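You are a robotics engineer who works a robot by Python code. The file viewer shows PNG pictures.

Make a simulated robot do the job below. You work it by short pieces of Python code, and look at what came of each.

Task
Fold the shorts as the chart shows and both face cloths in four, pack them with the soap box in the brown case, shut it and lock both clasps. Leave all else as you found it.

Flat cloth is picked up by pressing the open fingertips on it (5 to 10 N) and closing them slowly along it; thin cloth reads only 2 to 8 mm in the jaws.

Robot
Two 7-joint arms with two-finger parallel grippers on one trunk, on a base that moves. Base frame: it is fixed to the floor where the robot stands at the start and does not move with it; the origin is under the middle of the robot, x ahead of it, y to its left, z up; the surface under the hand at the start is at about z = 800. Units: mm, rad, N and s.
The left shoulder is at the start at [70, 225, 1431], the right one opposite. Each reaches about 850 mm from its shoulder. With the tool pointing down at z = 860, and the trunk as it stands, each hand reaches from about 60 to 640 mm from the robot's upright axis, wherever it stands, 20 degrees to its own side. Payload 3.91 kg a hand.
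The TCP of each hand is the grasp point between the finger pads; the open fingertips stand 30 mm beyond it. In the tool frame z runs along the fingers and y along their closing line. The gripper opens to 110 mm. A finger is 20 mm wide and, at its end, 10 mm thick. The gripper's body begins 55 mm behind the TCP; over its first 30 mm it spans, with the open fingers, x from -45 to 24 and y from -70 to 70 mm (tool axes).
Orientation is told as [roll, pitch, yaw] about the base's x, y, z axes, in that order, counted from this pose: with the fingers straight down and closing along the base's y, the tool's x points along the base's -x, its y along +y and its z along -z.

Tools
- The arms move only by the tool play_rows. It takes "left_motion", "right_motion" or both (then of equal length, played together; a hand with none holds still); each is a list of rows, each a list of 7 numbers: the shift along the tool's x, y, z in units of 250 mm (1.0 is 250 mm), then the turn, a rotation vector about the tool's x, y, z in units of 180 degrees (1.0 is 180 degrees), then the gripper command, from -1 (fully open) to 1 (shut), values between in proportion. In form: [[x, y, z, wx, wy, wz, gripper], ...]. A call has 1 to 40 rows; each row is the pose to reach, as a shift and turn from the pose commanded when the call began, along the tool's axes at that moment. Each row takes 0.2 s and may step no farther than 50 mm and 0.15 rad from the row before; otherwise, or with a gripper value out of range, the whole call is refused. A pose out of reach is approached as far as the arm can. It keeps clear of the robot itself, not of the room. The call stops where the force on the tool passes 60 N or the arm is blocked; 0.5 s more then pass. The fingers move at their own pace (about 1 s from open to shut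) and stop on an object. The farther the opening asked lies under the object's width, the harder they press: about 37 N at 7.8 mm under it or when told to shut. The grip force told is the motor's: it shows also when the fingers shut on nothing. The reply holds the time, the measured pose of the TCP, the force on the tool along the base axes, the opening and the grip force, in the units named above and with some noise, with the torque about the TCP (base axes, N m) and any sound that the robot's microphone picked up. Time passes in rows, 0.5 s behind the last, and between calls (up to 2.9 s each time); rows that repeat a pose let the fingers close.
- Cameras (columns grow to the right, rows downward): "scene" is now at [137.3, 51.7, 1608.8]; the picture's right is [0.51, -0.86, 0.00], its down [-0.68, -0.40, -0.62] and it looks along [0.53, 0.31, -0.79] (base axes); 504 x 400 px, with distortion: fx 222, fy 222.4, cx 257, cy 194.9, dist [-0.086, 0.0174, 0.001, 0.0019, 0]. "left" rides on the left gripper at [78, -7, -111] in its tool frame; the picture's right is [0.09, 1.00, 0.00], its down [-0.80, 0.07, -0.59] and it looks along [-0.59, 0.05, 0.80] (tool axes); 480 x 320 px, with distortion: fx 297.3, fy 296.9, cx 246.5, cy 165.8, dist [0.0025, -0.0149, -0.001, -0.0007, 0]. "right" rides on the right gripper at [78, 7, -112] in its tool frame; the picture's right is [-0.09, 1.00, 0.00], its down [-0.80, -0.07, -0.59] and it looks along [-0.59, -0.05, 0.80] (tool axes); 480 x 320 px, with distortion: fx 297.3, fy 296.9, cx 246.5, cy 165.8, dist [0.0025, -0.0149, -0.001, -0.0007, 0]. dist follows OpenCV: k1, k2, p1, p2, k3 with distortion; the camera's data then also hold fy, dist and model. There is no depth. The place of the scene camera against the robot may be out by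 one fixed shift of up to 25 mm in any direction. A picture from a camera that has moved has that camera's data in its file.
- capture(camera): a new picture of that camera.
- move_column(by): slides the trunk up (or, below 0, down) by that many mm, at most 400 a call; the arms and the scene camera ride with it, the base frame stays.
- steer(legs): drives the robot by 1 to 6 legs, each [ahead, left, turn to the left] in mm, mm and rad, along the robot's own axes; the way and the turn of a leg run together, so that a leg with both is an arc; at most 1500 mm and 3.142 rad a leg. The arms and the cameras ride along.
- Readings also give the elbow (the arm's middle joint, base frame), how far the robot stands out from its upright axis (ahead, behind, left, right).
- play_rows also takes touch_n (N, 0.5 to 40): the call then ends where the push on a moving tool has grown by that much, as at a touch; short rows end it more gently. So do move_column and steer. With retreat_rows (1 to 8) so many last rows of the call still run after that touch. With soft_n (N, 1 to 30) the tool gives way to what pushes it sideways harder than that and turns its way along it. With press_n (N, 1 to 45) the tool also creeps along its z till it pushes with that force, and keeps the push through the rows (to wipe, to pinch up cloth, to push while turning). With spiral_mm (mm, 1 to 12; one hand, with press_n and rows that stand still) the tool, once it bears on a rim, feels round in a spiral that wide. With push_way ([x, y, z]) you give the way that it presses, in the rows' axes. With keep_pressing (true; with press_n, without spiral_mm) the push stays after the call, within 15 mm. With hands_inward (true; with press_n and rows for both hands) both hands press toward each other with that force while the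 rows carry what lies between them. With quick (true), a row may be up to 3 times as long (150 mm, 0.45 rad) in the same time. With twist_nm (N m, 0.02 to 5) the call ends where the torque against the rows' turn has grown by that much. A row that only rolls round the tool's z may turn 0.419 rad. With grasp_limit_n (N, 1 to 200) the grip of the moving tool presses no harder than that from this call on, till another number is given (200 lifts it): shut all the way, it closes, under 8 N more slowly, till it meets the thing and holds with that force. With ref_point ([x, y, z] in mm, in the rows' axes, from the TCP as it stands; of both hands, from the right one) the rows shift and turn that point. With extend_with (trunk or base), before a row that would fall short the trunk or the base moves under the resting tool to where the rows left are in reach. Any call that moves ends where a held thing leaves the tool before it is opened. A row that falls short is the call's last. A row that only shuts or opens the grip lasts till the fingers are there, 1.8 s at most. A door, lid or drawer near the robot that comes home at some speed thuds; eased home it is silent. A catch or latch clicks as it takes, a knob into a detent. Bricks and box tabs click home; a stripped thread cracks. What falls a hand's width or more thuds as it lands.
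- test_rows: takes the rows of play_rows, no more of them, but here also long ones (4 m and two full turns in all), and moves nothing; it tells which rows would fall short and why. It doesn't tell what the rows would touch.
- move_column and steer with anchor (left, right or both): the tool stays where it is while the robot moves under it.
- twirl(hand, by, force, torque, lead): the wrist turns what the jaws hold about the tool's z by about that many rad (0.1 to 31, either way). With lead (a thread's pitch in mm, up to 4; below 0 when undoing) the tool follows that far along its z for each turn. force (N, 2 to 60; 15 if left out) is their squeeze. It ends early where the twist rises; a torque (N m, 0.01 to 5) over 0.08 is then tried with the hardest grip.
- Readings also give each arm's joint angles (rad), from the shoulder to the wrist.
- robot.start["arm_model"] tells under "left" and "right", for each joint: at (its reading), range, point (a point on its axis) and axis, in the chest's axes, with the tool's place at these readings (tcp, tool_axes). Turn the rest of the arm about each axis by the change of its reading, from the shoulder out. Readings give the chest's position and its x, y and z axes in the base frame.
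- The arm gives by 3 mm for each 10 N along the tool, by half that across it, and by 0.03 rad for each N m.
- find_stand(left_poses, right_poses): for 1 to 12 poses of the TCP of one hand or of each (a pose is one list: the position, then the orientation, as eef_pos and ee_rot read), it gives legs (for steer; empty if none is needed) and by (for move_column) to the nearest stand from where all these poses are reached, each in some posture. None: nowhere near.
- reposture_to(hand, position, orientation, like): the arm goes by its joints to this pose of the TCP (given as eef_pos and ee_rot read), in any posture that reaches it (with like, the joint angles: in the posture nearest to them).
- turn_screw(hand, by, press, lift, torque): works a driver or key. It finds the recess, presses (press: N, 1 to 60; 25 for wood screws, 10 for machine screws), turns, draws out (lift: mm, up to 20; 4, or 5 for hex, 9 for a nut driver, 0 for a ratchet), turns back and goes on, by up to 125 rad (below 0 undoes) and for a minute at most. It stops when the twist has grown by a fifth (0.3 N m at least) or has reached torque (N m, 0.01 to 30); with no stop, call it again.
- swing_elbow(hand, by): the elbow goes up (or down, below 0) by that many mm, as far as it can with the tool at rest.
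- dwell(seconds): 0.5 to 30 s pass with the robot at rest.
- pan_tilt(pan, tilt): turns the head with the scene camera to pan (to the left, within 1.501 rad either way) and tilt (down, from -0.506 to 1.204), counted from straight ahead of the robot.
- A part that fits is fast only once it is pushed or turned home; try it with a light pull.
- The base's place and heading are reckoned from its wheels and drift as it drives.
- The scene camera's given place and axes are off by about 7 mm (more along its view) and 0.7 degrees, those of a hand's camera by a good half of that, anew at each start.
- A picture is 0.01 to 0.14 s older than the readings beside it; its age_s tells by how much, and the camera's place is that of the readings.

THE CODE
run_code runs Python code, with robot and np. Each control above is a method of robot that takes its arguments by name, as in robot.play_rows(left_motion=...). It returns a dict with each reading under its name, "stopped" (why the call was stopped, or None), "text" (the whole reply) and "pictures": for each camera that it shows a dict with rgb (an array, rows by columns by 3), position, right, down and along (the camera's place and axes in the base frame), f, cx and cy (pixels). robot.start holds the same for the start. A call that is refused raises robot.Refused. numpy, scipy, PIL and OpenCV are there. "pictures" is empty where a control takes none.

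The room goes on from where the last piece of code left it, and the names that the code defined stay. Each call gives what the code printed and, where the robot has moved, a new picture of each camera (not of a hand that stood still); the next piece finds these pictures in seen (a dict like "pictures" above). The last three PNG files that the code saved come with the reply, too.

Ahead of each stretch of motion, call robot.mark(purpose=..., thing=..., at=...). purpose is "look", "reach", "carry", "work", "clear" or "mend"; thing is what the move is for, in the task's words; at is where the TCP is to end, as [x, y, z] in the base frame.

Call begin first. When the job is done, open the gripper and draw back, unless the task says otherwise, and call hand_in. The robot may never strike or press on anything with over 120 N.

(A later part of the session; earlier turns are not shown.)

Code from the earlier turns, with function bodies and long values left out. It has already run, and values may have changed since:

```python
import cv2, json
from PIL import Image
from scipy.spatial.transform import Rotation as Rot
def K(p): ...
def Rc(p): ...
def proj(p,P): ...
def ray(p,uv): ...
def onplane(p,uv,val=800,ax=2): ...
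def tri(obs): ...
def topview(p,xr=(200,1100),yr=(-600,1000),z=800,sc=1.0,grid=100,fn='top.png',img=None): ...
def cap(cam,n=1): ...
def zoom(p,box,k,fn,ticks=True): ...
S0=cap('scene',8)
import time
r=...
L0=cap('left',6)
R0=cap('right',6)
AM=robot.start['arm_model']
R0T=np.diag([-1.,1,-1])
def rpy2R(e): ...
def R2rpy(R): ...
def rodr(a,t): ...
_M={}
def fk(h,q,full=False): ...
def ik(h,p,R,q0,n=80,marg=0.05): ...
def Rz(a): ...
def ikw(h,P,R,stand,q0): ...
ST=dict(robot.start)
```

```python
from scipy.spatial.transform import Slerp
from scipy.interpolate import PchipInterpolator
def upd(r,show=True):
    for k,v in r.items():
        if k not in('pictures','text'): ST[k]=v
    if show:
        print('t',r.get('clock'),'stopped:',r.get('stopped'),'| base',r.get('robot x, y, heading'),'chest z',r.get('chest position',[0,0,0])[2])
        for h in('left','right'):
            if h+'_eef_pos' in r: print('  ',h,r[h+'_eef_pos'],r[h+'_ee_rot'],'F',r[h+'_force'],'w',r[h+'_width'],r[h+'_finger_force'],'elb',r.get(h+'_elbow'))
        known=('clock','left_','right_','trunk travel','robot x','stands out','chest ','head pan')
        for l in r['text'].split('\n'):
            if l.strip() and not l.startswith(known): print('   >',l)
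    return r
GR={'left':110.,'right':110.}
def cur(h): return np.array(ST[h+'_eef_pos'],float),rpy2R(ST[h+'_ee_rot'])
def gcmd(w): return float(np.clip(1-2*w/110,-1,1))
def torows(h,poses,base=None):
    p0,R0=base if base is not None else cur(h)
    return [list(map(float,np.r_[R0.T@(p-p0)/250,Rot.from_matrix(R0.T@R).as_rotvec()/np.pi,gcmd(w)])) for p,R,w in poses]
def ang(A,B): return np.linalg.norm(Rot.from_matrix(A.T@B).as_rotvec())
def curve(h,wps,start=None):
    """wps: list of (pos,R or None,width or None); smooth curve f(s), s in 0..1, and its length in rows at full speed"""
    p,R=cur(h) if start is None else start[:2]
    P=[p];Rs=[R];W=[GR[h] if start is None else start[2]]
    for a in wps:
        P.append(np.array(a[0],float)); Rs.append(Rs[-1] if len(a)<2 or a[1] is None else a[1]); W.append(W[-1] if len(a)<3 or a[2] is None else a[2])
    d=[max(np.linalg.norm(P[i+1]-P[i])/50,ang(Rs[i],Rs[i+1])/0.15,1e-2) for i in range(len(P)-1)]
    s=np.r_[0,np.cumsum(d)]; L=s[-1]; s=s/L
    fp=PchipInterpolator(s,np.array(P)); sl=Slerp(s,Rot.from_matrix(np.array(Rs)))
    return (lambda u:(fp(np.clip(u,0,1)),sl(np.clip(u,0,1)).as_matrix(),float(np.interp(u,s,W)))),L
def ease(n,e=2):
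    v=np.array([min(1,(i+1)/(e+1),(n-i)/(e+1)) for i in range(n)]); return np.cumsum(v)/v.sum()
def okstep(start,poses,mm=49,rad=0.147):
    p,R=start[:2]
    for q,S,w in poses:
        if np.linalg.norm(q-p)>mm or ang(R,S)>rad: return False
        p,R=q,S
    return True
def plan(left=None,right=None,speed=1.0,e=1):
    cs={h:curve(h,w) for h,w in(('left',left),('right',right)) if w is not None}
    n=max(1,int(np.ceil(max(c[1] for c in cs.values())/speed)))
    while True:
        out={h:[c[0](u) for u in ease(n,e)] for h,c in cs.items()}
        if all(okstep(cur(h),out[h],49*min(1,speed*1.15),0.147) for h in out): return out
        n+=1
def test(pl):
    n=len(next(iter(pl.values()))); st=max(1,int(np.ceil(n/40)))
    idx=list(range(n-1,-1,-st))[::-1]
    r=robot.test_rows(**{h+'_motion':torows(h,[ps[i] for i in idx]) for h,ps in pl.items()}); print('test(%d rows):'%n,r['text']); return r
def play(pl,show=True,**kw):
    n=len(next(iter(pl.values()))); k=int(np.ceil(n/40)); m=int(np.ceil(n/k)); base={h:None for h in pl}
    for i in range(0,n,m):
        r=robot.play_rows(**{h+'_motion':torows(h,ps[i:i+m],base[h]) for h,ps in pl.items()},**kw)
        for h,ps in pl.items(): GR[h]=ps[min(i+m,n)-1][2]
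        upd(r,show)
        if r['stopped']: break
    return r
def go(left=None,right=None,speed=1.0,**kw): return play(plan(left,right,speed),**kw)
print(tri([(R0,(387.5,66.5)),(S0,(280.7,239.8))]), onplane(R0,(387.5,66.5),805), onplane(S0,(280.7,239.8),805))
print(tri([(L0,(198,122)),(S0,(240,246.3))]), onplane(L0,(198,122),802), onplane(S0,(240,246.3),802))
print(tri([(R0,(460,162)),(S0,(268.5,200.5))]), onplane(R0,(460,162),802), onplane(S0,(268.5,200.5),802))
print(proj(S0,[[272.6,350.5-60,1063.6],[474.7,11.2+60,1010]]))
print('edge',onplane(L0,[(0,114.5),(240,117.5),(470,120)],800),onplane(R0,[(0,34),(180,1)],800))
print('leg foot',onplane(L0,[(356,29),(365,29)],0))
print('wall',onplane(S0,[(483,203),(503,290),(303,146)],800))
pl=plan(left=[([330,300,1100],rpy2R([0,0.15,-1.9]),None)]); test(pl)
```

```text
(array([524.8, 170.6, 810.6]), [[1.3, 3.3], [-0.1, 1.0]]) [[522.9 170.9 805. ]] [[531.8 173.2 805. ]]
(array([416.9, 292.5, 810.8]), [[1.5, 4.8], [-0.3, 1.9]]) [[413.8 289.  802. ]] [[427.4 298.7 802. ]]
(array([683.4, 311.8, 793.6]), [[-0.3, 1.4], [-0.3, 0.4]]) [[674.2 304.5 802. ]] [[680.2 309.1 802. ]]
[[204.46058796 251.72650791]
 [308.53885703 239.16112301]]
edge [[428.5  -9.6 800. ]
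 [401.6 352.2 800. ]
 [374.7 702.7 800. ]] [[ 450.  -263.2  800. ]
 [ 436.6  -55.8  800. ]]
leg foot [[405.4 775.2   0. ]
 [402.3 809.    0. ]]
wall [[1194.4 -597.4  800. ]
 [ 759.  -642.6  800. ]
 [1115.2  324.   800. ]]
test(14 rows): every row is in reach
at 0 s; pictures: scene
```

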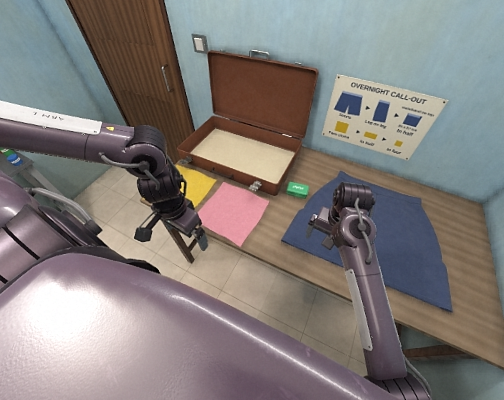

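```python
robot.mark(purpose="look",thing="room between the robot's trunk and the table",at=[330,300,1100])
r=play(pl)
print(r['text'])
L1=cap('left',4); zoom(L1,(0,0,480,320),3,'a.png')
print({a:b for a,b in L1.items() if a!='rgb'})
```

```text
t 1.4 stopped: stopped in row 4 (right hand): the arm was blocked (arm near the robot's body); the commanded pose is now the measured one | base [-1.8, 1.2, 0.0] chest z 1431.9
   left [284.4, 340.0, 1095.5] [0.019, 0.028, -0.372] F [0.4, 1.8, 0.3] w 110.1 0.0 elb [91.0, 525.0, 1437.0]
   right [474.1, 10.9, 1040.2] [-0.002, 0.002, 0.0] F [-0.1, -0.1, 0.4] w 110.1 0.0 elb [174.0, -177.0, 1154.0]
   > left joints allow a turn about the tool's z of: [5.061, -1.047]
   > stops so far: 1
   > stopped in row 4 (right hand): the arm was blocked (arm near the robot's body); the commanded pose is now the measured one
clock: 1.4
left_eef_pos: [284.4, 340.0, 1095.5]
left_ee_rot: [0.019, 0.028, -0.372]
left_force: [0.4, 1.8, 0.3]
left_moment: [-0.32, 0.06, 0.07]
left_width: 110.1
left_finger_force: 0.0
left_joint angles: [-0.18, 1.611, -0.147, 2.344, -1.34, -0.208, 1.953]
left_elbow: [91.0, 525.0, 1437.0]
right_eef_pos: [474.1, 10.9, 1040.2]
right_ee_rot: [-0.002, 0.002, 0.0]
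right_force: [-0.1, -0.1, 0.4]
right_moment: [0.05, -0.02, -0.01]
right_width: 110.1
right_finger_force: 0.0
right_joint angles: [0.302, -0.124, -0.586, 1.524, 0.239, -1.848, 0.365]
right_elbow: [174.0, -177.0, 1154.0]
left joints allow a turn about the tool's z of: [5.061, -1.047]
trunk travel left (down, up): [-926.0, 14.0]
robot x, y, heading: [-1.8, 1.2, 0.0]
stands out: [520.0, 260.0, 600.0, 280.0]
chest position: [4.0, 2.5, 1431.9]
chest axes: [[1.0, 0.0, -0.0028], [0.0, 1.0, -0.0017], [0.0028, 0.0017, 1.0]]
head pan, tilt: [0.529, 0.904]
stops so far: 1
stopped in row 4 (right hand): the arm was blocked (arm near the robot's body); the commanded pose is now the measured one
{'position': array([ 210. ,  359.4, 1209.4]), 'right': array([0.2803, 0.9596, 0.0213]), 'down': array([ 0.7827, -0.2415,  0.5736]), 'along': array([ 0.5556, -0.1441, -0.8189]), 'f': 297.3, 'cx': 246.5, 'cy': 165.8, 'fy': 296.9, 'dist': array([ 0.0025, -0.0149, -0.001 , -0.0007,  0.    ]), 'model': 'radial', 'age_s': 0.019}
at 1 s; pictures: scene, left, a.png
```

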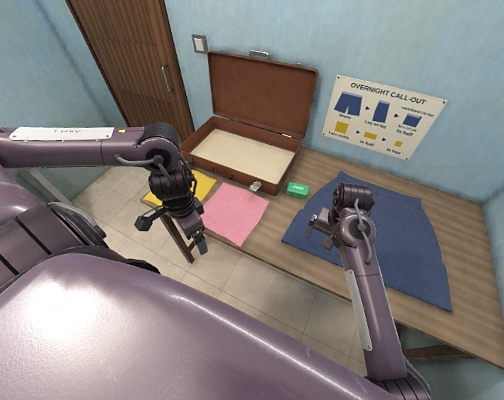

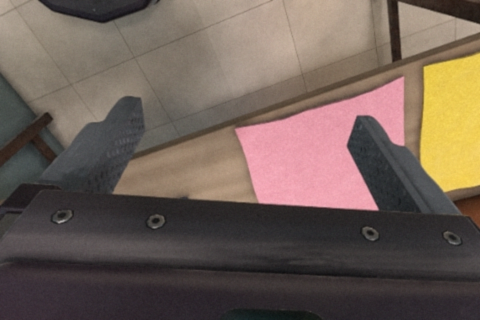

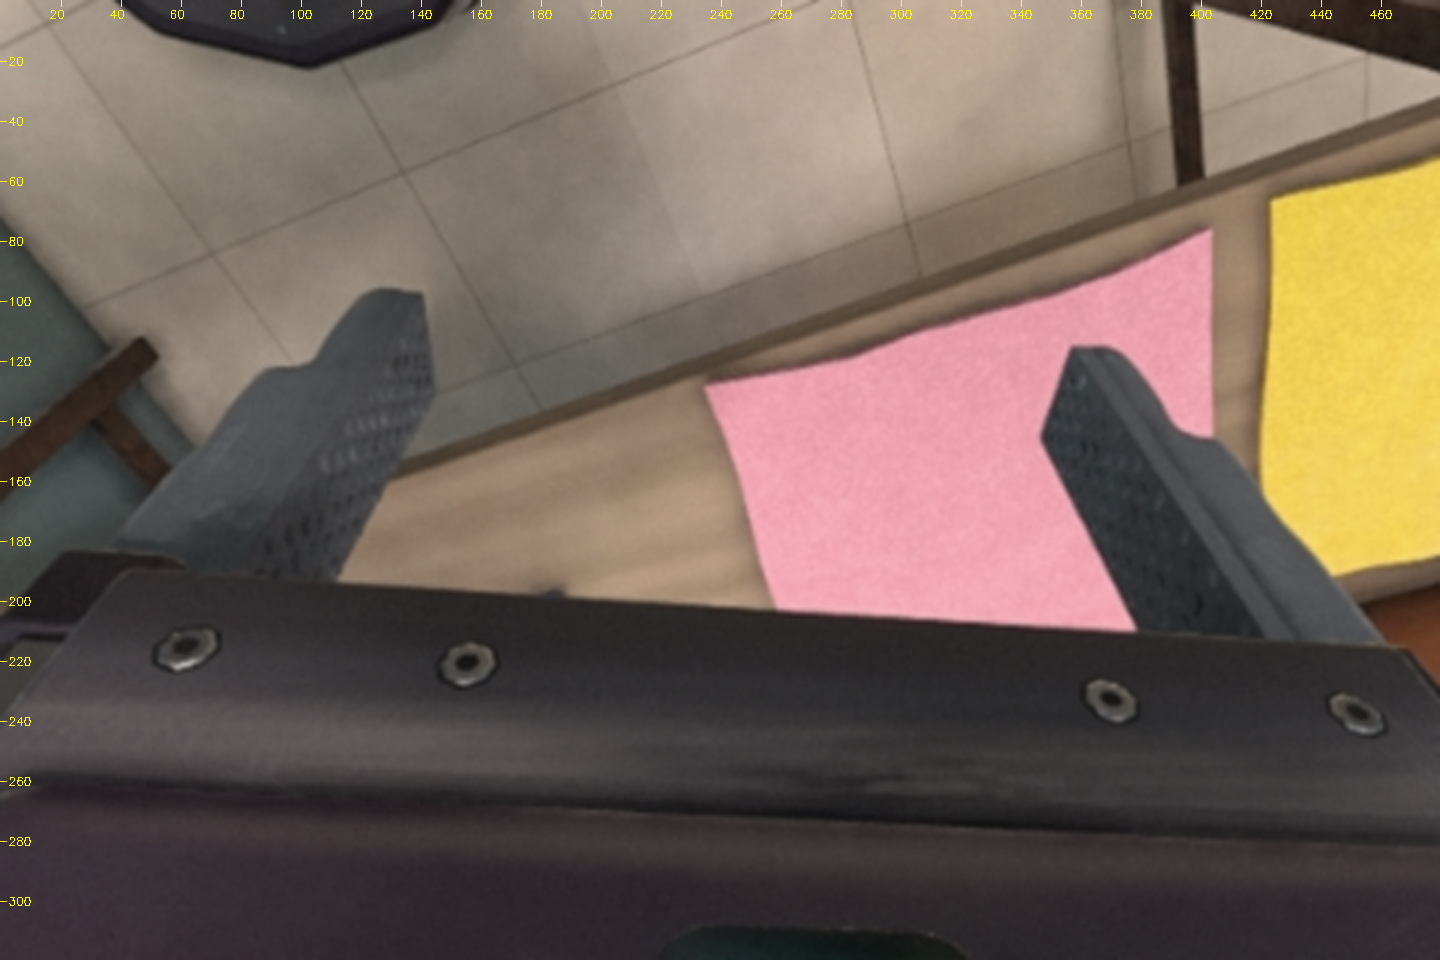

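```python
for z in (50,150,250): print(z,onplane(L1,[(52,11),(102,22),(143,10)],z))
print('right leg foot',onplane(L1,[(47,112),(52,118),(0,74)],0))
pl=plan(left=[([330,300,1100],rpy2R([0,0.15,-1.9]),None)],right=[([520,-260,1070],rpy2R([0,0,0]),None)]); test(pl)
```

```text
50 [[ 171.8 -303.4   50. ]
 [ 252.4 -157.5   50. ]
 [ 259.1   -1.9   50. ]]
150 [[ 175.1 -246.2  150. ]
 [ 248.7 -112.9  150. ]
 [ 254.9   29.2  150. ]]
250 [[ 178.4 -189.1  250. ]
 [ 245.1  -68.3  250. ]
 [ 250.7   60.4  250. ]]
right leg foot [[ 501.5 -601.8    0. ]
 [ 532.2 -599.3    0. ]
 [ 304.6 -676.2    0. ]]
test(12 rows): right hand would fall short: row 4, 5, 6, 7, 8, 9, 10, 11, 12 (row 4: the arm would meet the robot's body; short by 25.0 mm and 0.0 rad; another posture of the arm reaches the last pose; with extend_with the robot looks for a place from which the rows are in reach)
at 1 s; pictures: scene
```

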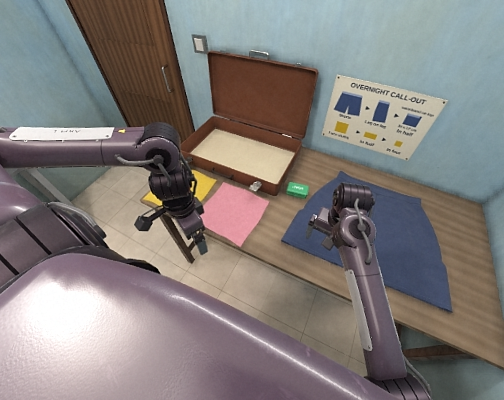

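```python
def stand():
    x,y,hd=ST['robot x, y, heading']; return (x,y,hd,ST['chest position'][2])
def toworld(pts,st):
    x,y,hd,z=st; return np.asarray(pts)@Rz(hd).T+[x+6*np.cos(hd),y+6*np.sin(hd),z]
rng=np.random.default_rng(0)
def allik(h,P,R,st,n=40):
    out=[]; rg=_M[h]['rg']
    for i in range(n):
        q,e,er=ikw(h,P,R,st,rng.uniform(rg[:,0],rg[:,1])*0.7)
        if e<2 and er<0.02: out.append(q)
    return out
def margin(h,q): rg=_M[h]['rg']; return np.minimum(q-rg[:,0],rg[:,1]-q).min()
sol=allik('right',[520,-260,1070],rpy2R([0,0,0]),stand())
for q in sorted(sol,key=lambda q:q[1]): print(q.round(2),toworld(fk('right',q,True)[2][3],stand()).round(),round(margin('right',q),2))
```

```text
[ 0.34 -0.1   0.28  1.61 -0.51 -1.96  0.25] [ 188. -201. 1156.] 0.05
[ 0.32 -0.08  0.23  1.62 -0.4  -1.95  0.18] [ 184. -208. 1154.] 0.06
[ 0.31 -0.05  0.18  1.63 -0.28 -1.94  0.11] [ 181. -216. 1153.] 0.07
[ 0.31 -0.04  0.18  1.63 -0.27 -1.94  0.1 ] [ 181. -217. 1152.] 0.07
[ 0.31 -0.03  0.16  1.63 -0.22 -1.94  0.07] [ 180. -220. 1152.] 0.07
[ 0.3   0.01  0.08  1.63 -0.04 -1.93 -0.05] [ 177. -232. 1151.] 0.07
[ 0.29  0.03  0.06  1.63  0.02 -1.93 -0.09] [ 177. -236. 1151.] 0.07
[ 0.3   0.06  0.01  1.63  0.15 -1.94 -0.17] [ 177. -245. 1151.] 0.07
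[ 0.3   0.11 -0.06  1.62  0.34 -1.94 -0.29] [ 179. -258. 1153.] 0.06
[ 0.31  0.12 -0.08  1.62  0.37 -1.95 -0.31] [ 180. -260. 1154.] 0.06
[ 0.32  0.15 -0.14  1.61  0.51 -1.96 -0.4 ] [ 183. -270. 1156.] 0.05
[ 1.8   0.67 -2.28  1.53 -1.02  0.2   2.43] [ 312. -401. 1476.] 0.29
[ 1.41  0.78 -1.65  1.44 -1.37 -0.09  2.23] [ 294. -424. 1394.] 0.1
[ 1.34  0.78 -1.54  1.43 -1.42 -0.14  2.2 ] [ 291. -424. 1380.] 0.05
[ 1.34  0.78 -1.55  1.43 -1.41 -0.14  2.2 ] [ 291. -424. 1381.] 0.05
[ 1.38  0.78 -1.6   1.44 -1.39 -0.11  2.22] [ 293. -424. 1388.] 0.08
[ 1.35  0.78 -1.55  1.43 -1.41 -0.14  2.21] [ 291. -424. 1382.] 0.06
[ 1.34  0.78 -1.54  1.43 -1.42 -0.14  2.2 ] [ 291. -424. 1381.] 0.05
at 1 s; pictures: none, as the robot has not moved
```

```python
import shutil, os
print(shutil.which('gcc'),os.cpu_count())
def bfk(h,Q):
    m=_M[h]; N=len(Q); R=np.tile(np.eye(3),(N,1,1)); t=np.zeros((N,3)); pts=np.zeros((N,7,3)); axs=np.zeros((N,7,3))
    for i in range(7):
        a=m['ax'][i]; pts[:,i]=R@m['pt'][i]+t; axs[:,i]=R@a
        Kx=np.array([[0,-a[2],a[1]],[a[2],0,-a[0]],[-a[1],a[0],0]]); th=Q[:,i]-m['q0'][i]
        Ri=np.eye(3)+np.sin(th)[:,None,None]*Kx+(1-np.cos(th))[:,None,None]*(Kx@Kx)
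        ti=m['pt'][i]-Ri@m['pt'][i]; t=np.einsum('nij,nj->ni',R,ti)+t; R=R@Ri
    return R@m['tcp']+t,R@m['R'],pts,axs
def bik(h,P,R,Q,n=12,null=0.15,marg=0.04):
    rg=_M[h]['rg']; lo=rg[:,0]+marg; hi=rg[:,1]-marg; Q=np.clip(Q,lo,hi)
    for it in range(n):
        p,RR,pts,axs=bfk(h,Q)
        e=np.c_[(P-p)/300,Rot.from_matrix(R@RR.transpose(0,2,1)).as_rotvec()]
        J=np.concatenate([np.cross(axs,p[:,None]-pts)/300,axs],2).transpose(0,2,1)
        g=np.exp(-(Q-rg[:,0])/0.2)-np.exp(-(rg[:,1]-Q)/0.2)
        g=g*(null if it<n-3 else 0)
        free=np.ones_like(Q)
        for k in range(2):
            Jf=J*free[:,None]; gf=g*free
            dq=gf+np.einsum('nji,nj->ni',Jf,np.linalg.solve(Jf@Jf.transpose(0,2,1)+1.5e-3*np.eye(6),(e-np.einsum('nij,nj->ni',Jf,gf))[...,None])[...,0])
            free=free*~(((Q<=lo+1e-6)&(dq<0))|((Q>=hi-1e-6)&(dq>0)))
        s=np.maximum(np.abs(dq).max(1,keepdims=True)/0.35,1); Q=np.clip(Q+dq/s,lo,hi)
    p,RR,pts,axs=bfk(h,Q)
    err=np.maximum(np.linalg.norm(P-p,axis=1)/3,np.linalg.norm(Rot.from_matrix(R@RR.transpose(0,2,1)).as_rotvec(),axis=1)/0.02)
    return Q,err,np.concatenate([pts,p[:,None]],1)
BOX=np.array([[-150,160],[-140,140],[-330,90]],float)
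def armpts(pts):
    out=[pts[:,1]+(pts[:,3]-pts[:,1])*t for t in(.5,.75,1)]+[pts[:,3]+(pts[:,4]-pts[:,3])*t for t in(.25,.5,.75,1)]+[pts[:,5],pts[:,5]+(pts[:,7]-pts[:,5])*.35,pts[:,5]+(pts[:,7]-pts[:,5])*.65]
    return np.stack(out,1)
def bodyclr(A):
    d=np.maximum(np.maximum(BOX[:,0]-A,A-BOX[:,1]),0); return np.linalg.norm(d,axis=2).min(1)
def track(h,poses,stands,seeds):
    stands=np.array(stands,float); NS=len(stands); K_=len(seeds)
    S=np.repeat(stands,K_,0); Q=np.tile(np.array(seeds,float),(NS,1))
    Rb=Rot.from_euler('z',S[:,2:3]).as_matrix(); O=np.c_[S[:,0]+6*np.cos(S[:,2]),S[:,1]+6*np.sin(S[:,2]),S[:,3]]
    rg=_M[h]['rg']; E=[];Mg=[];Cl=[];AP=[];QQ=[]
    for i,(P,R) in enumerate([p[:2] for p in poses]):
        Pl=np.einsum('nji,nj->ni',Rb,np.asarray(P,float)-O); Rl=Rb.transpose(0,2,1)@R
        Q,err,pts=bik(h,Pl,Rl,Q,n=35 if i==0 else 9)
        A=armpts(pts); E.append(err); Mg.append(np.minimum(Q-rg[:,0],rg[:,1]-Q).min(1)); Cl.append(bodyclr(A)); AP.append(np.einsum('nij,nkj->nki',Rb,A)+O[:,None]); QQ.append(Q)
    sh=lambda a:np.moveaxis(np.array(a),0,1).reshape((NS,K_,len(poses))+np.array(a).shape[2:])
    return dict(err=sh(E),marg=sh(Mg),clr=sh(Cl),pts=sh(AP),q=sh(QQ))
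SEED={'right':[[1.6,0.7,-2.0,1.5,-1.1,0.1,2.3],[0.5,0.3,-0.3,1.3,0.3,-1.6,-0.3],[0.6,1.2,-1.2,1.6,-1.0,-0.3,1.2]]}
for h in('left','right'):
    print(h,_M[h]['ax'].round(2).tolist())
for q in ([0,0,0,0.05,0,0,0],[0.5,0.5,0.5,1,0.3,0.3,0.3]):
    for h in('left','right'):
        p,R=fk(h,q); print(h,p.round(),R.round(2).tolist())
```

```text
None 2
left [[0.0, -1.0, -0.0], [1.0, 0.0, -0.02], [-0.01, -0.96, -0.28], [-0.45, 0.25, -0.85], [-0.65, -0.75, 0.12], [-0.75, 0.66, -0.0], [-0.0, -0.0, 1.0]]
right [[0.0, -1.0, -0.0], [-0.95, 0.0, -0.3], [0.3, 0.13, -0.95], [0.56, -0.83, 0.07], [0.26, 0.1, -0.96], [0.36, -0.93, -0.0], [0.0, 0.0, -1.0]]
left [  96.  224. -849.] [[-1.0, 0.0, 0.05], [0.0, 1.0, 0.0], [-0.05, 0.0, -1.0]]
right [  96. -226. -850.] [[-1.0, 0.0, 0.05], [0.0, 1.0, 0.0], [-0.05, 0.0, -1.0]]
left [ 573.  752. -112.] [[0.4, -0.74, 0.54], [0.23, 0.65, 0.72], [-0.89, -0.17, 0.43]]
right [ 573. -757. -115.] [[0.4, 0.74, 0.54], [-0.22, 0.65, -0.73], [-0.89, 0.17, 0.43]]
at 1 s; pictures: none, as the robot has not moved
```

```python
SEEDS=[[1.6,0.7,-2.0,1.5,-1.1,0.1,2.3],[0.5,0.3,-0.3,1.3,0.3,-1.6,-0.3],[0.6,1.2,-1.2,1.6,-1.0,-0.3,1.2],[0.8,0.6,-0.8,1.2,0.8,-1.0,-0.8]]
C0=np.array([543.,-149,0]); TH=0.07; U=np.array([np.cos(TH),np.sin(TH),0]); V=np.array([-np.sin(TH),np.cos(TH),0]); Z=np.array([0,0,1.])
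def Rx(a): return Rot.from_euler('x',a).as_matrix()
def Ry(a): return Rot.from_euler('y',a).as_matrix()
def foldposes(u,r,R_,sgn=1,n=9,du=0):
    return [(C0+U*(u+du)-sgn*V*r*np.cos(t)+Z*(835+0.8*r*np.sin(t)),R_) for t in np.linspace(0,np.pi,n)]
import itertools
stands=np.array([(x,y,hd,z) for x in(150,220,290) for y in range(-350,301,100) for hd in(-0.9,-0.6,-0.3,0.07,0.4,0.7,1.0) for z in(1130,1230)])
t0=time.time(); res=[]
for far,near in(('right','left'),('left','right')):
    Tn=track(near,foldposes(35,290,Rz(TH)@R0T),stands,SEEDS)
    for pit in(0,-0.35,-0.6):
        Tf=track(far,foldposes(460,175,Rz(TH)@Ry(pit)@R0T),stands,SEEDS)
        for i,s_ in enumerate(stands):
            best=None
            for a in range(len(SEEDS)):
                if Tf['err'][i,a].max()>1: continue
                for b in range(len(SEEDS)):
                    if Tn['err'][i,b].max()>1: continue
                    d=np.linalg.norm(Tf['pts'][i,a][:,:,None]-Tn['pts'][i,b][:,None],axis=-1).min()
                    c=min(Tf['clr'][i,a].min(),Tn['clr'][i,b].min())
                    sc=min(d-110,c-50)
                    if best is None or sc>best[0]: best=(sc,d,c,a,b)
            if best: res.append((far,pit,tuple(s_),np.round(best).tolist()))
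print(time.time()-t0,len(res))
for x in(150,220,290):
    for pit in(0,-0.35,-0.6):
        rr=sorted([r for r in res if r[2][0]==x and r[1]==pit],key=lambda r:-r[3][0])[:4]
        for r in rr: print(r[0],r[1],[float(v) for v in r[2]],r[3])
```

```text
3.367042303085327 0
at 1 s; pictures: none, as the robot has not moved
```

```python
def okmask(T): return ((T['err'].max(2)<1)&(T['clr'].min(2)>30)).any(1)
for h in('left','right'):
    Tn=track(h,foldposes(35,290,Rz(TH)@R0T),stands,SEEDS); m=okmask(Tn); print(h,'near',m.sum(),stands[m][:40].tolist())
    print((Tn['err']<1).any(1).mean(0).round(2))
    for pit in(0,-0.35,-0.6):
        Tf=track(h,foldposes(460,175,Rz(TH)@Ry(pit)@R0T),stands,SEEDS); m=okmask(Tf); print(h,'far',pit,m.sum(),stands[m][:30].tolist())
```

```text
left near 0 []
[0.15 0.03 0.02 0.05 0.1  0.14 0.16 0.22 0.52]
left far 0 7 [[220.0, -250.0, -0.9, 1230.0], [290.0, -350.0, -0.6, 1230.0], [290.0, -350.0, -0.3, 1130.0], [290.0, -350.0, -0.3, 1230.0], [290.0, -250.0, -0.6, 1230.0], [290.0, -150.0, -0.6, 1130.0], [290.0, -50.0, -0.9, 1230.0]]
left far -0.35 45 [[150.0, -350.0, -0.9, 1130.0], [150.0, -350.0, -0.6, 1130.0], [150.0, -250.0, -0.9, 1130.0], [150.0, -250.0, -0.9, 1230.0], [150.0, -250.0, -0.6, 1130.0], [150.0, -150.0, -0.9, 1130.0], [150.0, -150.0, -0.9, 1230.0], [220.0, -350.0, -0.9, 1130.0], [220.0, -350.0, -0.9, 1230.0], [220.0, -350.0, -0.6, 1130.0], [220.0, -350.0, -0.6, 1230.0], [220.0, -350.0, -0.3, 1130.0], [220.0, -350.0, -0.3, 1230.0], [220.0, -250.0, -0.9, 1130.0], [220.0, -250.0, -0.9, 1230.0], [220.0, -250.0, -0.6, 1130.0], [220.0, -250.0, -0.6, 1230.0], [220.0, -250.0, -0.3, 1130.0], [220.0, -150.0, -0.9, 1130.0], [220.0, -150.0, -0.9, 1230.0], [220.0, -150.0, -0.6, 1130.0], [220.0, -150.0, -0.6, 1230.0], [220.0, -50.0, -0.9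, 1130.0], [220.0, -50.0, -0.9, 1230.0], [290.0, -350.0, -0.9, 1130.0], [290.0, -350.0, -0.9, 1230.0], [290.0, -350.0, -0.6, 1230.0], [290.0, -350.0, -0.3, 1130.0], [290.0, -350.0, -0.3, 1230.0], [290.0, -350.0, 0.07, 1130.0]]
left far -0.6 61 [[150.0, -350.0, -0.9, 1130.0], [150.0, -350.0, -0.9, 1230.0], [150.0, -350.0, -0.6, 1130.0], [150.0, -350.0, -0.6, 1230.0], [150.0, -350.0, -0.3, 1130.0], [150.0, -250.0, -0.9, 1130.0], [150.0, -250.0, -0.9, 1230.0], [150.0, -250.0, -0.6, 1130.0], [150.0, -250.0, -0.6, 1230.0], [150.0, -150.0, -0.9, 1130.0], [150.0, -150.0, -0.9, 1230.0], [150.0, -150.0, -0.6, 1130.0], [150.0, -50.0, -0.9, 1130.0], [220.0, -350.0, -0.9, 1130.0], [220.0, -350.0, -0.9, 1230.0], [220.0, -350.0, -0.6, 1130.0], [220.0, -350.0, -0.6, 1230.0], [220.0, -350.0, -0.3, 1130.0], [220.0, -350.0, -0.3, 1230.0], [220.0, -250.0, -0.9, 1130.0], [220.0, -250.0, -0.9, 1230.0], [220.0, -250.0, -0.6, 1130.0], [220.0, -250.0, -0.6, 1230.0], [220.0, -250.0, -0.3, 1130.0], [220.0, -250.0, -0.3, 1230.0], [220.0, -150.0, -0.9, 1130.0], [220.0, -150.0, -0.9, 1230.0], [220.0, -150.0, -0.6, 1130.0], [220.0, -150.0, -0.6, 1230.0], [220.0, -150.0, -0.3, 1130.0]]
right near 7 [[150.0, 150.0, -0.3, 1130.0], [150.0, 150.0, -0.3, 1230.0], [220.0, 150.0, -0.3, 1230.0], [220.0, 250.0, -0.3, 1230.0], [290.0, 150.0, -0.6, 1230.0], [290.0, 250.0, -0.6, 1130.0], [290.0, 250.0, -0.6, 1230.0]]
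[0.81 0.71 0.6  0.43 0.32 0.22 0.13 0.09 0.29]
right far 0 17 [[220.0, -150.0, 1.0, 1230.0], [220.0, -50.0, 0.7, 1230.0], [220.0, -50.0, 1.0, 1130.0], [220.0, 50.0, 0.7, 1230.0], [220.0, 50.0, 1.0, 1130.0], [290.0, -250.0, 1.0, 1230.0], [290.0, -150.0, 0.7, 1130.0], [290.0, -150.0, 1.0, 1130.0], [290.0, -50.0, 0.7, 1230.0], [290.0, -50.0, 1.0, 1130.0], [290.0, 50.0, 0.07, 1130.0], [290.0, 50.0, 0.4, 1130.0], [290.0, 50.0, 0.4, 1230.0], [290.0, 50.0, 0.7, 1230.0], [290.0, 50.0, 1.0, 1130.0], [290.0, 50.0, 1.0, 1230.0], [290.0, 150.0, 1.0, 1130.0]]
right far -0.35 69 [[150.0, -150.0, 1.0, 1130.0], [150.0, -150.0, 1.0, 1230.0], [150.0, -50.0, 0.7, 1130.0], [150.0, -50.0, 0.7, 1230.0], [150.0, -50.0, 1.0, 1130.0], [150.0, -50.0, 1.0, 1230.0], [150.0, 50.0, 0.7, 1130.0], [150.0, 50.0, 1.0, 1130.0], [220.0, -250.0, 1.0, 1130.0], [220.0, -250.0, 1.0, 1230.0], [220.0, -150.0, 0.7, 1130.0], [220.0, -150.0, 0.7, 1230.0], [220.0, -150.0, 1.0, 1130.0], [220.0, -150.0, 1.0, 1230.0], [220.0, -50.0, 0.4, 1130.0], [220.0, -50.0, 0.4, 1230.0], [220.0, -50.0, 0.7, 1130.0], [220.0, -50.0, 0.7, 1230.0], [220.0, -50.0, 1.0, 1130.0], [220.0, -50.0, 1.0, 1230.0], [220.0, 50.0, 0.4, 1130.0], [220.0, 50.0, 0.4, 1230.0], [220.0, 50.0, 0.7, 1130.0], [220.0, 50.0, 0.7, 1230.0], [220.0, 50.0, 1.0, 1130.0], [220.0, 50.0, 1.0, 1230.0], [220.0, 150.0, 0.4, 1130.0], [220.0, 150.0, 0.7, 1130.0], [220.0, 150.0, 0.7, 1230.0], [220.0, 150.0, 1.0, 1130.0]]
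right far -0.6 90 [[150.0, -250.0, 1.0, 1130.0], [150.0, -250.0, 1.0, 1230.0], [150.0, -150.0, 0.7, 1130.0], [150.0, -150.0, 1.0, 1130.0], [150.0, -150.0, 1.0, 1230.0], [150.0, -50.0, 0.4, 1130.0], [150.0, -50.0, 0.7, 1130.0], [150.0, -50.0, 0.7, 1230.0], [150.0, -50.0, 1.0, 1130.0], [150.0, -50.0, 1.0, 1230.0], [150.0, 50.0, 0.4, 1130.0], [150.0, 50.0, 0.7, 1130.0], [150.0, 50.0, 0.7, 1230.0], [150.0, 50.0, 1.0, 1130.0], [150.0, 50.0, 1.0, 1230.0], [150.0, 150.0, 0.7, 1130.0], [220.0, -350.0, 1.0, 1130.0], [220.0, -250.0, 0.7, 1130.0], [220.0, -250.0, 1.0, 1130.0], [220.0, -250.0, 1.0, 1230.0], [220.0, -150.0, 0.4, 1130.0], [220.0, -150.0, 0.7, 1130.0], [220.0, -150.0, 0.7, 1230.0], [220.0, -150.0, 1.0, 1130.0], [220.0, -150.0, 1.0, 1230.0], [220.0, -50.0, 0.4, 1130.0], [220.0, -50.0, 0.4, 1230.0], [220.0, -50.0, 0.7, 1130.0], [220.0, -50.0, 0.7, 1230.0], [220.0, -50.0, 1.0, 1130.0]]
at 1 s; pictures: none, as the robot has not moved
```

```python
def listik(h,P,R,st,n=300):
    rg=_M[h]['rg']; Q=rng.uniform(rg[:,0],rg[:,1],(n,7))*0.8
    x,y,hd,z=st; Rb=Rz(hd); Pl=Rb.T@(np.array(P,float)-[x+6*np.cos(hd),y+6*np.sin(hd),z])
    Q,err,pts=bik(h,np.tile(Pl,(n,1)),np.tile(Rb.T@R,(n,1,1)),Q,n=50,null=0,marg=0.02)
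    m=err<0.7; Q=Q[m]; pts=pts[m]; cl=bodyclr(armpts(pts)) if m.any() else []
    o=np.argsort(pts[:,3,2]); last=None
    for i in o:
        if last is None or np.linalg.norm(pts[i,3]-last)>25:
            last=pts[i,3]; print(Q[i].round(2),'elbow',toworld(pts[i,3],st).round(),'marg %.2f clr %.0f'%(margin(h,Q[i]),cl[i]))
listik('right',[474,11,1040],R0T,stand())
```

```text
[ 0.28 -0.16 -0.51  1.51 -0.   -1.84  0.53] elbow [ 170. -168. 1154.] marg 0.17 clr 30
[ 0.36 -0.1  -0.69  1.47  0.56 -1.86  0.14] elbow [ 190. -183. 1159.] marg 0.15 clr 51
[ 0.27 -0.26 -0.31  1.47 -0.59 -1.86  0.94] elbow [ 167. -142. 1160.] marg 0.14 clr 4
[ 0.36 -0.1  -0.7   1.47  0.59 -1.86  0.12] elbow [ 191. -183. 1160.] marg 0.15 clr 52
[ 0.27 -0.27 -0.3   1.47 -0.6  -1.86  0.95] elbow [ 167. -142. 1160.] marg 0.14 clr 4
[ 0.37 -0.1  -0.71  1.46  0.63 -1.86  0.1 ] elbow [ 193. -184. 1161.] marg 0.14 clr 54
[ 0.28 -0.3  -0.25  1.44 -0.75 -1.88  1.05] elbow [ 169. -134. 1163.] marg 0.10 clr 4
[ 0.41 -0.09 -0.77  1.44  0.79 -1.88 -0.02] elbow [ 202. -186. 1164.] marg 0.13 clr 58
[ 0.29 -0.31 -0.22  1.43 -0.82 -1.89  1.1 ] elbow [ 170. -130. 1165.] marg 0.09 clr 6
[ 0.42 -0.08 -0.79  1.42  0.87 -1.89 -0.07] elbow [ 206. -187. 1167.] marg 0.11 clr 59
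[ 0.29 -0.33 -0.2   1.42 -0.89 -1.9   1.15] elbow [ 171. -126. 1167.] marg 0.07 clr 7
[ 0.49 -0.07 -0.88  1.37  1.09 -1.94 -0.23] elbow [ 221. -189. 1175.] marg 0.07 clr 63
[ 0.32 -0.38 -0.11  1.37 -1.09 -1.94  1.3 ] elbow [ 176. -113. 1175.] marg 0.02 clr 2
[ 0.51 -0.07 -0.91  1.35  1.17 -1.96 -0.29] elbow [ 227. -190. 1178.] marg 0.05 clr 65
[ 1.26  0.13 -1.56  1.25 -1.45 -0.28  2.67] elbow [ 356. -246. 1342.] marg 0.02 clr 109
[ 1.36  0.13 -1.71  1.29 -1.35 -0.15  2.73] elbow [ 363. -244. 1368.] marg 0.11 clr 110
[ 1.46  0.11 -1.86  1.32 -1.26 -0.03  2.79] elbow [ 368. -239. 1393.] marg 0.21 clr 109
[ 1.61  0.04 -2.09  1.37 -1.07  0.14  2.92] elbow [ 371. -223. 1436.] marg 0.08 clr 103
[ 1.91 -0.2  -2.55  1.48 -0.55  0.41 -2.98] elbow [ 351. -157. 1514.] marg 0.02 clr 71
at 1 s; pictures: none, as the robot has not moved
```

```python
SEEDS=[[1.6,0.7,-2.0,1.5,-1.1,0.1,2.3],[1.6,0.7,-2.0,1.5,-1.1,0.1,-0.8],[0.6,1.2,-1.2,1.6,-1.0,-0.3,1.2],[0.6,1.2,-1.2,1.6,-1.0,-0.3,-1.8],[0.5,0.3,-0.3,1.3,0.3,-1.6,-0.3],[0.5,0.3,-0.3,1.3,0.3,-1.6,2.6]]
FL=Rot.from_euler('z',np.pi).as_matrix()
def ori(yaw=0,pit=0,rol=0,flip=False):
    R=Rz(yaw)@Ry(pit)@Rx(rol)@R0T
    return R@FL if flip else R
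def best2(PL,PR,stands,top=6,zmin=900):
    TL=track('left',PL,stands,SEEDS); TR=track('right',PR,stands,SEEDS); res=[]
    for i,s_ in enumerate(stands):
        best=None
        for a in np.where(TL['err'][i].max(1)<1)[0]:
            for b in np.where(TR['err'][i].max(1)<1)[0]:
                d=np.linalg.norm(TL['pts'][i,a][:,:,None]-TR['pts'][i,b][:,None],axis=-1).min()
                c=min(TL['clr'][i,a].min(),TR['clr'][i,b].min()); m=min(TL['marg'][i,a].min(),TR['marg'][i,b].min())
                ze=min(TL['pts'][i,a][:,2,2].min(),TR['pts'][i,b][:,2,2].min())
                sc=min(d-120,c-45,m*300,ze-zmin)
                if best is None or sc>best[0]: best=(sc,d,c,m,TL['q'][i,a],TR['q'][i,b])
        if best: res.append((best,s_))
    res.sort(key=lambda r:-r[0][0])
    for b,s_ in res[:top]: print('  ',s_.tolist(),'sc %.0f d %.0f c %.0f m %.2f'%b[:4],b[4][0].round(1),b[5][0].round(1))
    return res
def pt(u,v,z): return C0+U*u+V*v+Z*z
stands=np.array([(x,y,hd,z) for x in(190,250) for y in range(-350,351,50) for hd in(-0.9,-0.7,-0.5,-0.3) for z in(1180,1240,1300)])
for flip in(False,True):
  for pit in(0,-0.3):
    print('flip',flip,'pit',pit,'grasp')
    best2([(pt(460,-165,832),ori(TH,pit,0,flip)),(pt(460,-120,930),ori(TH,pit-0.1,0,flip))],[(pt(50,-275,832),ori(TH,0,0,flip)),(pt(50,-200,950),ori(TH,-0.15,0,flip)),(pt(50,-120,1020),ori(TH,-0.3,0,flip))],stands,3)
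    print('   lay')
    best2([(pt(460,120,930),ori(TH,pit-0.1,0,flip)),(pt(460,165,840),ori(TH,pit,0,flip))],[(pt(50,120,1020),ori(TH,-0.3,0,flip)),(pt(50,200,950),ori(TH,-0.15,0,flip)),(pt(50,275,840),ori(TH,0,0,flip))],stands,3)
```

```text
flip False pit 0 grasp
Traceback (most recent call last):
  File "code13", line 27, in <module>
    best2([(pt(460,-165,832),ori(TH,pit,0,flip)),(pt(460,-120,930),ori(TH,pit-0.1,0,flip))],[(pt(50,-275,832),ori(TH,0,0,flip)),(pt(50,-200,950),ori(TH,-0.15,0,flip)),(pt(50,-120,1020),ori(TH,-0.3,0,flip))],stands,3)
    ~~~~~^^^^^^^^^^^^^^^^^^^^^^^^^^^^^^^^^^^^^^^^^^^^^^^^^^^^^^^^^^^^^^^^^^^^^^^^^^^^^^^^^^^^^^^^^^^^^^^^^^^^^^^^^^^^^^^^^^^^^^^^^^^^^^^^^^^^^^^^^^^^^^^^^^^^^^^^^^^^^^^^^^^^^^^^^^^^^^^^^^^^^^^^^^^^^^^^^^^^^^^^^^^^^^^
  File "code13", line 13, in best2
    d=np.linalg.norm(TL['pts'][i,a][:,:,None]-TR['pts'][i,b][:,None],axis=-1).min()
                     ~~~~~~~~~~~~~~~~~~~~~~~~^~~~~~~~~~~~~~~~~~~~~~~
ValueError: operands could not be broadcast together with shapes (2,10,1,3) (3,1,10,3)
at 1 s; pictures: none, as the robot has not moved
```

```python
for flip in(False,True):
  for pit in(0,-0.3):
    print('flip',flip,'pit',pit,'grasp')
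    best2([(pt(460,-165,832),ori(TH,pit,0,flip)),(pt(460,-145,880),ori(TH,pit,0,flip)),(pt(460,-120,930),ori(TH,pit-0.1,0,flip))],[(pt(50,-275,832),ori(TH,0,0,flip)),(pt(50,-200,950),ori(TH,-0.15,0,flip)),(pt(50,-120,1020),ori(TH,-0.3,0,flip))],stands,3)
    print('   lay')
    best2([(pt(460,120,930),ori(TH,pit-0.1,0,flip)),(pt(460,145,880),ori(TH,pit,0,flip)),(pt(460,165,840),ori(TH,pit,0,flip))],[(pt(50,120,1020),ori(TH,-0.3,0,flip)),(pt(50,200,950),ori(TH,-0.15,0,flip)),(pt(50,275,840),ori(TH,0,0,flip))],stands,3)
```

```text
flip False pit 0 grasp
   [250.0, -150.0, -0.7, 1240.0] sc 39 d 185 c 84 m 0.20 [ 1.   0.3  0.1  0.3 -0.1 -1.4  0.6] [ 1.4  0.1 -1.9  1.4 -1.2 -0.1  2.1]
   [250.0, -50.0, -0.9, 1180.0] sc 38 d 229 c 83 m 0.14 [ 1.1  0.3  0.2  0.5  0.4 -1.5  0.3] [ 1.6 -0.1 -2.   1.1 -1.2  0.2  1.8]
   [250.0, -150.0, -0.7, 1180.0] sc 36 d 189 c 81 m 0.13 [ 1.   0.2  0.1  0.5  0.4 -1.6  0.1] [ 1.7  0.1 -2.   1.5 -1.2  0.1  2.2]
   lay
   [250.0, 250.0, -0.7, 1180.0] sc 21 d 157 c 66 m 0.18 [ 1.2  0.1 -0.   0.4 -0.4 -1.6  1.1] [ 2.1  0.4 -1.8  2.  -1.1  0.2  2.4]
   [250.0, 300.0, -0.9, 1240.0] sc 10 d 172 c 55 m 0.07 [ 1.1  0.3  0.   0.4 -0.6 -1.5  1.2] [ 1.8  0.2 -1.8  1.7 -1.1  0.1  2.1]
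   [250.0, 300.0, -0.9, 1180.0] sc 9 d 147 c 54 m 0.08 [ 1.1  0.2 -0.   0.6  0.5 -1.7  0.3] [ 2.   0.2 -1.8  1.7 -1.1  0.3  2.2]
flip False pit -0.3 grasp
   [250.0, -50.0, -0.7, 1180.0] sc 74 d 273 c 119 m 0.25 [ 1.1  0.2 -0.3  0.4 -0.6 -1.2  1.3] [ 1.7  0.2 -2.   1.4 -1.2  0.2  2. ]
   [250.0, -100.0, -0.7, 1240.0] sc 58 d 272 c 104 m 0.19 [ 1.1  0.3 -0.5  0.4 -0.8 -1.   1.6] [ 1.4  0.2 -1.9  1.3 -1.2 -0.   2. ]
   [250.0, -100.0, -0.7, 1180.0] sc 55 d 280 c 100 m 0.21 [ 1.5  0.3 -2.   0.4 -1.1  0.2  2.6] [ 1.7  0.2 -2.   1.4 -1.2  0.1  2.1]
   lay
   [250.0, 250.0, -0.5, 1180.0] sc 39 d 168 c 84 m 0.18 [ 1.3 -0.1 -0.4  0.4 -0.3 -1.3  1.1] [ 2.2  0.6 -1.9  2.2 -1.1  0.2  2.6]
   [250.0, 300.0, -0.7, 1240.0] sc 39 d 176 c 84 m 0.25 [ 1.2  0.1 -0.4  0.4 -0.4 -1.3  1.3] [ 1.9  0.5 -1.8  1.9 -1.2  0.   2.2]
   [250.0, 300.0, -0.7, 1180.0] sc 38 d 199 c 83 m 0.30 [ 1.3  0.1 -0.4  0.4 -0.7 -1.3  1.5] [ 2.1  0.5 -1.8  1.9 -1.2  0.2  2.3]
flip True pit 0 grasp
   [250.0, -50.0, -0.9, 1180.0] sc 37 d 220 c 82 m 0.13 [ 1.1  0.4  0.2  0.4 -0.4 -1.5 -2.2] [ 1.6 -0.1 -2.   1.1 -1.2  0.3 -1.3]
   [250.0, -200.0, -0.5, 1180.0] sc 37 d 170 c 82 m 0.16 [ 1.2  0.1  0.   0.2 -0.1 -1.4 -2.6] [ 1.7  0.2 -2.   1.7 -1.1  0.1 -0.6]
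   [250.0, -150.0, -0.7, 1240.0] sc 37 d 186 c 82 m 0.23 [ 1.   0.3  0.1  0.3 -0.2 -1.4 -2.5] [ 1.5  0.1 -2.   1.4 -1.2 -0.  -1. ]
   lay
   [250.0, 250.0, -0.7, 1180.0] sc 18 d 158 c 63 m 0.15 [ 1.2  0.1 -0.   0.4 -0.4 -1.6 -2.1] [ 2.1  0.4 -1.9  2.  -1.1  0.2 -0.7]
   [250.0, 300.0, -0.9, 1240.0] sc 8 d 172 c 53 m 0.06 [ 1.2  0.3  0.   0.4 -0.6 -1.5 -1.9] [ 1.9  0.2 -1.8  1.7 -1.1  0.1 -1. ]
   [250.0, 300.0, -0.9, 1180.0] sc 8 d 171 c 53 m 0.07 [ 1.2  0.3  0.1  0.5 -0.6 -1.7 -1.9] [ 2.1  0.2 -1.8  1.8 -1.1  0.3 -0.9]
flip True pit -0.3 grasp
   [250.0, -50.0, -0.7, 1180.0] sc 73 d 274 c 118 m 0.27 [ 1.1  0.2 -0.3  0.4 -0.6 -1.2 -1.8] [ 1.7  0.2 -2.   1.4 -1.2  0.2 -1.1]
   [250.0, -150.0, -0.5, 1180.0] sc 60 d 238 c 105 m 0.23 [ 1.2  0.2 -0.5  0.4 -0.8 -1.1 -1.7] [ 1.7  0.3 -2.   1.7 -1.1  0.1 -0.8]
   [250.0, -100.0, -0.7, 1240.0] sc 58 d 275 c 103 m 0.20 [ 1.1  0.3 -0.6  0.3 -0.8 -1.  -1.5] [ 1.5  0.1 -1.9  1.3 -1.2 -0.  -1.1]
   lay
   [250.0, 250.0, -0.5, 1180.0] sc 39 d 168 c 84 m 0.27 [ 1.3 -0.1 -0.4  0.4 -0.3 -1.3 -2. ] [ 2.2  0.6 -2.   2.2 -1.1  0.2 -0.6]
   [250.0, 300.0, -0.7, 1240.0] sc 37 d 177 c 82 m 0.25 [ 1.2  0.1 -0.4  0.4 -0.4 -1.2 -1.8] [ 1.9  0.5 -1.9  1.9 -1.1  0.1 -0.9]
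   [250.0, 300.0, -0.7, 1180.0] sc 35 d 199 c 80 m 0.29 [ 1.3  0.1 -0.4  0.4 -0.7 -1.3 -1.6] [ 2.1  0.5 -1.9  1.9 -1.1  0.2 -0.8]
at 1 s; pictures: none, as the robot has not moved
```

```python
P=[490,-60,1130]; R=ori(0.77)
q,e,er=ikw('right',P,R,stand(),[1.7,0.2,-2.0,1.4,-1.2,0.2,2.0]); print(q.round(2),e,er)
robot.mark(purpose="reach",thing="shorts",at=P)
r=upd(robot.reposture_to(hand='right',position=P,orientation=[0,0,0.77],like=[float(v) for v in q]))
print(ST['right_joint angles'])
pl=plan(left=[([320,330,1120],ori(-1.75,-0.45),None)]); test(pl)
```

```text
[ 1.76  0.31 -1.96  1.57 -1.24  0.19  2.05] 0.01773314965345553 7.671336650113972e-05
t 5.4 stopped: None | base [-1.8, 1.2, 0.0] chest z 1430.1
   left [285.3, 339.6, 1095.1] [0.019, 0.028, -0.372] F [0.3, 0.9, -1.4] w 110.1 0.1 elb [93.0, 525.0, 1442.0]
   right [490.3, -60.0, 1129.6] [0.002, -0.002, 0.771] F [0.3, -1.1, 0.1] w 110.1 0.0 elb [354.0, -300.0, 1494.0]
   > stops so far: 1
[1.82, 0.312, -2.021, 1.609, -1.185, 0.222, 2.086]
test(11 rows): every row is in reach
at 5 s; pictures: scene, right
```

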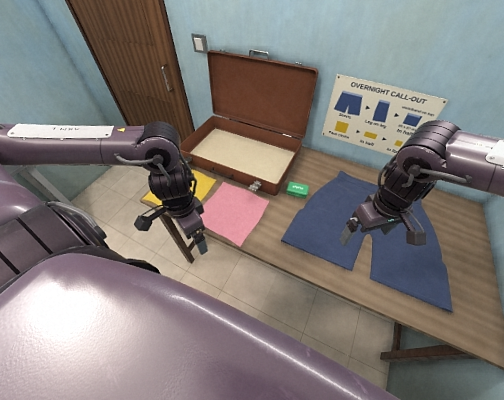

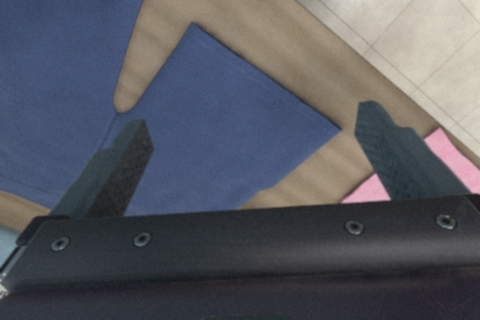

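```python
S1=cap('scene',6); R1=cap('right',4)
robot.mark(purpose="look",thing="room between the robot's trunk and the table",at=[320,330,1120])
r=play(pl)
L2=cap('left',4); zoom(L2,(0,0,480,260),3,'a.png')
print({a:b for a,b in L2.items() if a!='rgb'})
# side view on the plane y=0
xs=np.arange(-400,600,1.); zs=np.arange(1300,0,-1.); X,Zz=np.meshgrid(xs,zs)
uv=proj(L2,np.stack([X,np.zeros_like(X),Zz],-1)).astype(np.float32)
o=cv2.remap(L2['rgb'],uv[...,0],uv[...,1],cv2.INTER_CUBIC)
for x in range(-400,600,100): cv2.line(o,(x+400,0),(x+400,1300),(255,255,0),1); cv2.putText(o,str(x),(x+402,14),0,0.45,(255,255,0),1)
for z in range(0,1300,100): cv2.line(o,(0,1300-z),(1000,1300-z),(255,255,0),1); cv2.putText(o,str(z),(2,1298-z),0,0.45,(255,255,0),1)
Image.fromarray(o).save('b.png')
a=topview(S1,fn='c.png',sc=1.3,yr=(-620,350),xr=(400,1150),z=805)
```

```text
t 8.8 stopped: None | base [-1.8, 1.2, 0.0] chest z 1430.9
   left [318.0, 329.5, 1121.6] [0.003, -0.45, -1.747] F [-0.1, 1.7, -0.6] w 110.1 0.1 elb [96.0, 509.0, 1527.0]
   right [489.9, -59.7, 1130.0] [0.002, -0.002, 0.771] F [0.4, -0.6, -0.5] w 110.1 0.1 elb [354.0, -300.0, 1494.0]
   > left joints allow a turn about the tool's z of: [3.665, -2.618]
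   > stops so far: 1
{'position': array([ 330.4,  448.3, 1188.2]), 'right': array([ 0.9949, -0.0956, -0.0342]), 'down': array([-0.0143, -0.4666,  0.8844]), 'along': array([-0.1005, -0.8793, -0.4655]), 'f': 297.3, 'cx': 246.5, 'cy': 165.8, 'fy': 296.9, 'dist': array([ 0.0025, -0.0149, -0.001 , -0.0007,  0.    ]), 'model': 'radial', 'age_s': 0.034}
at 9 s; pictures: scene, left, a.png, b.png, c.png
```

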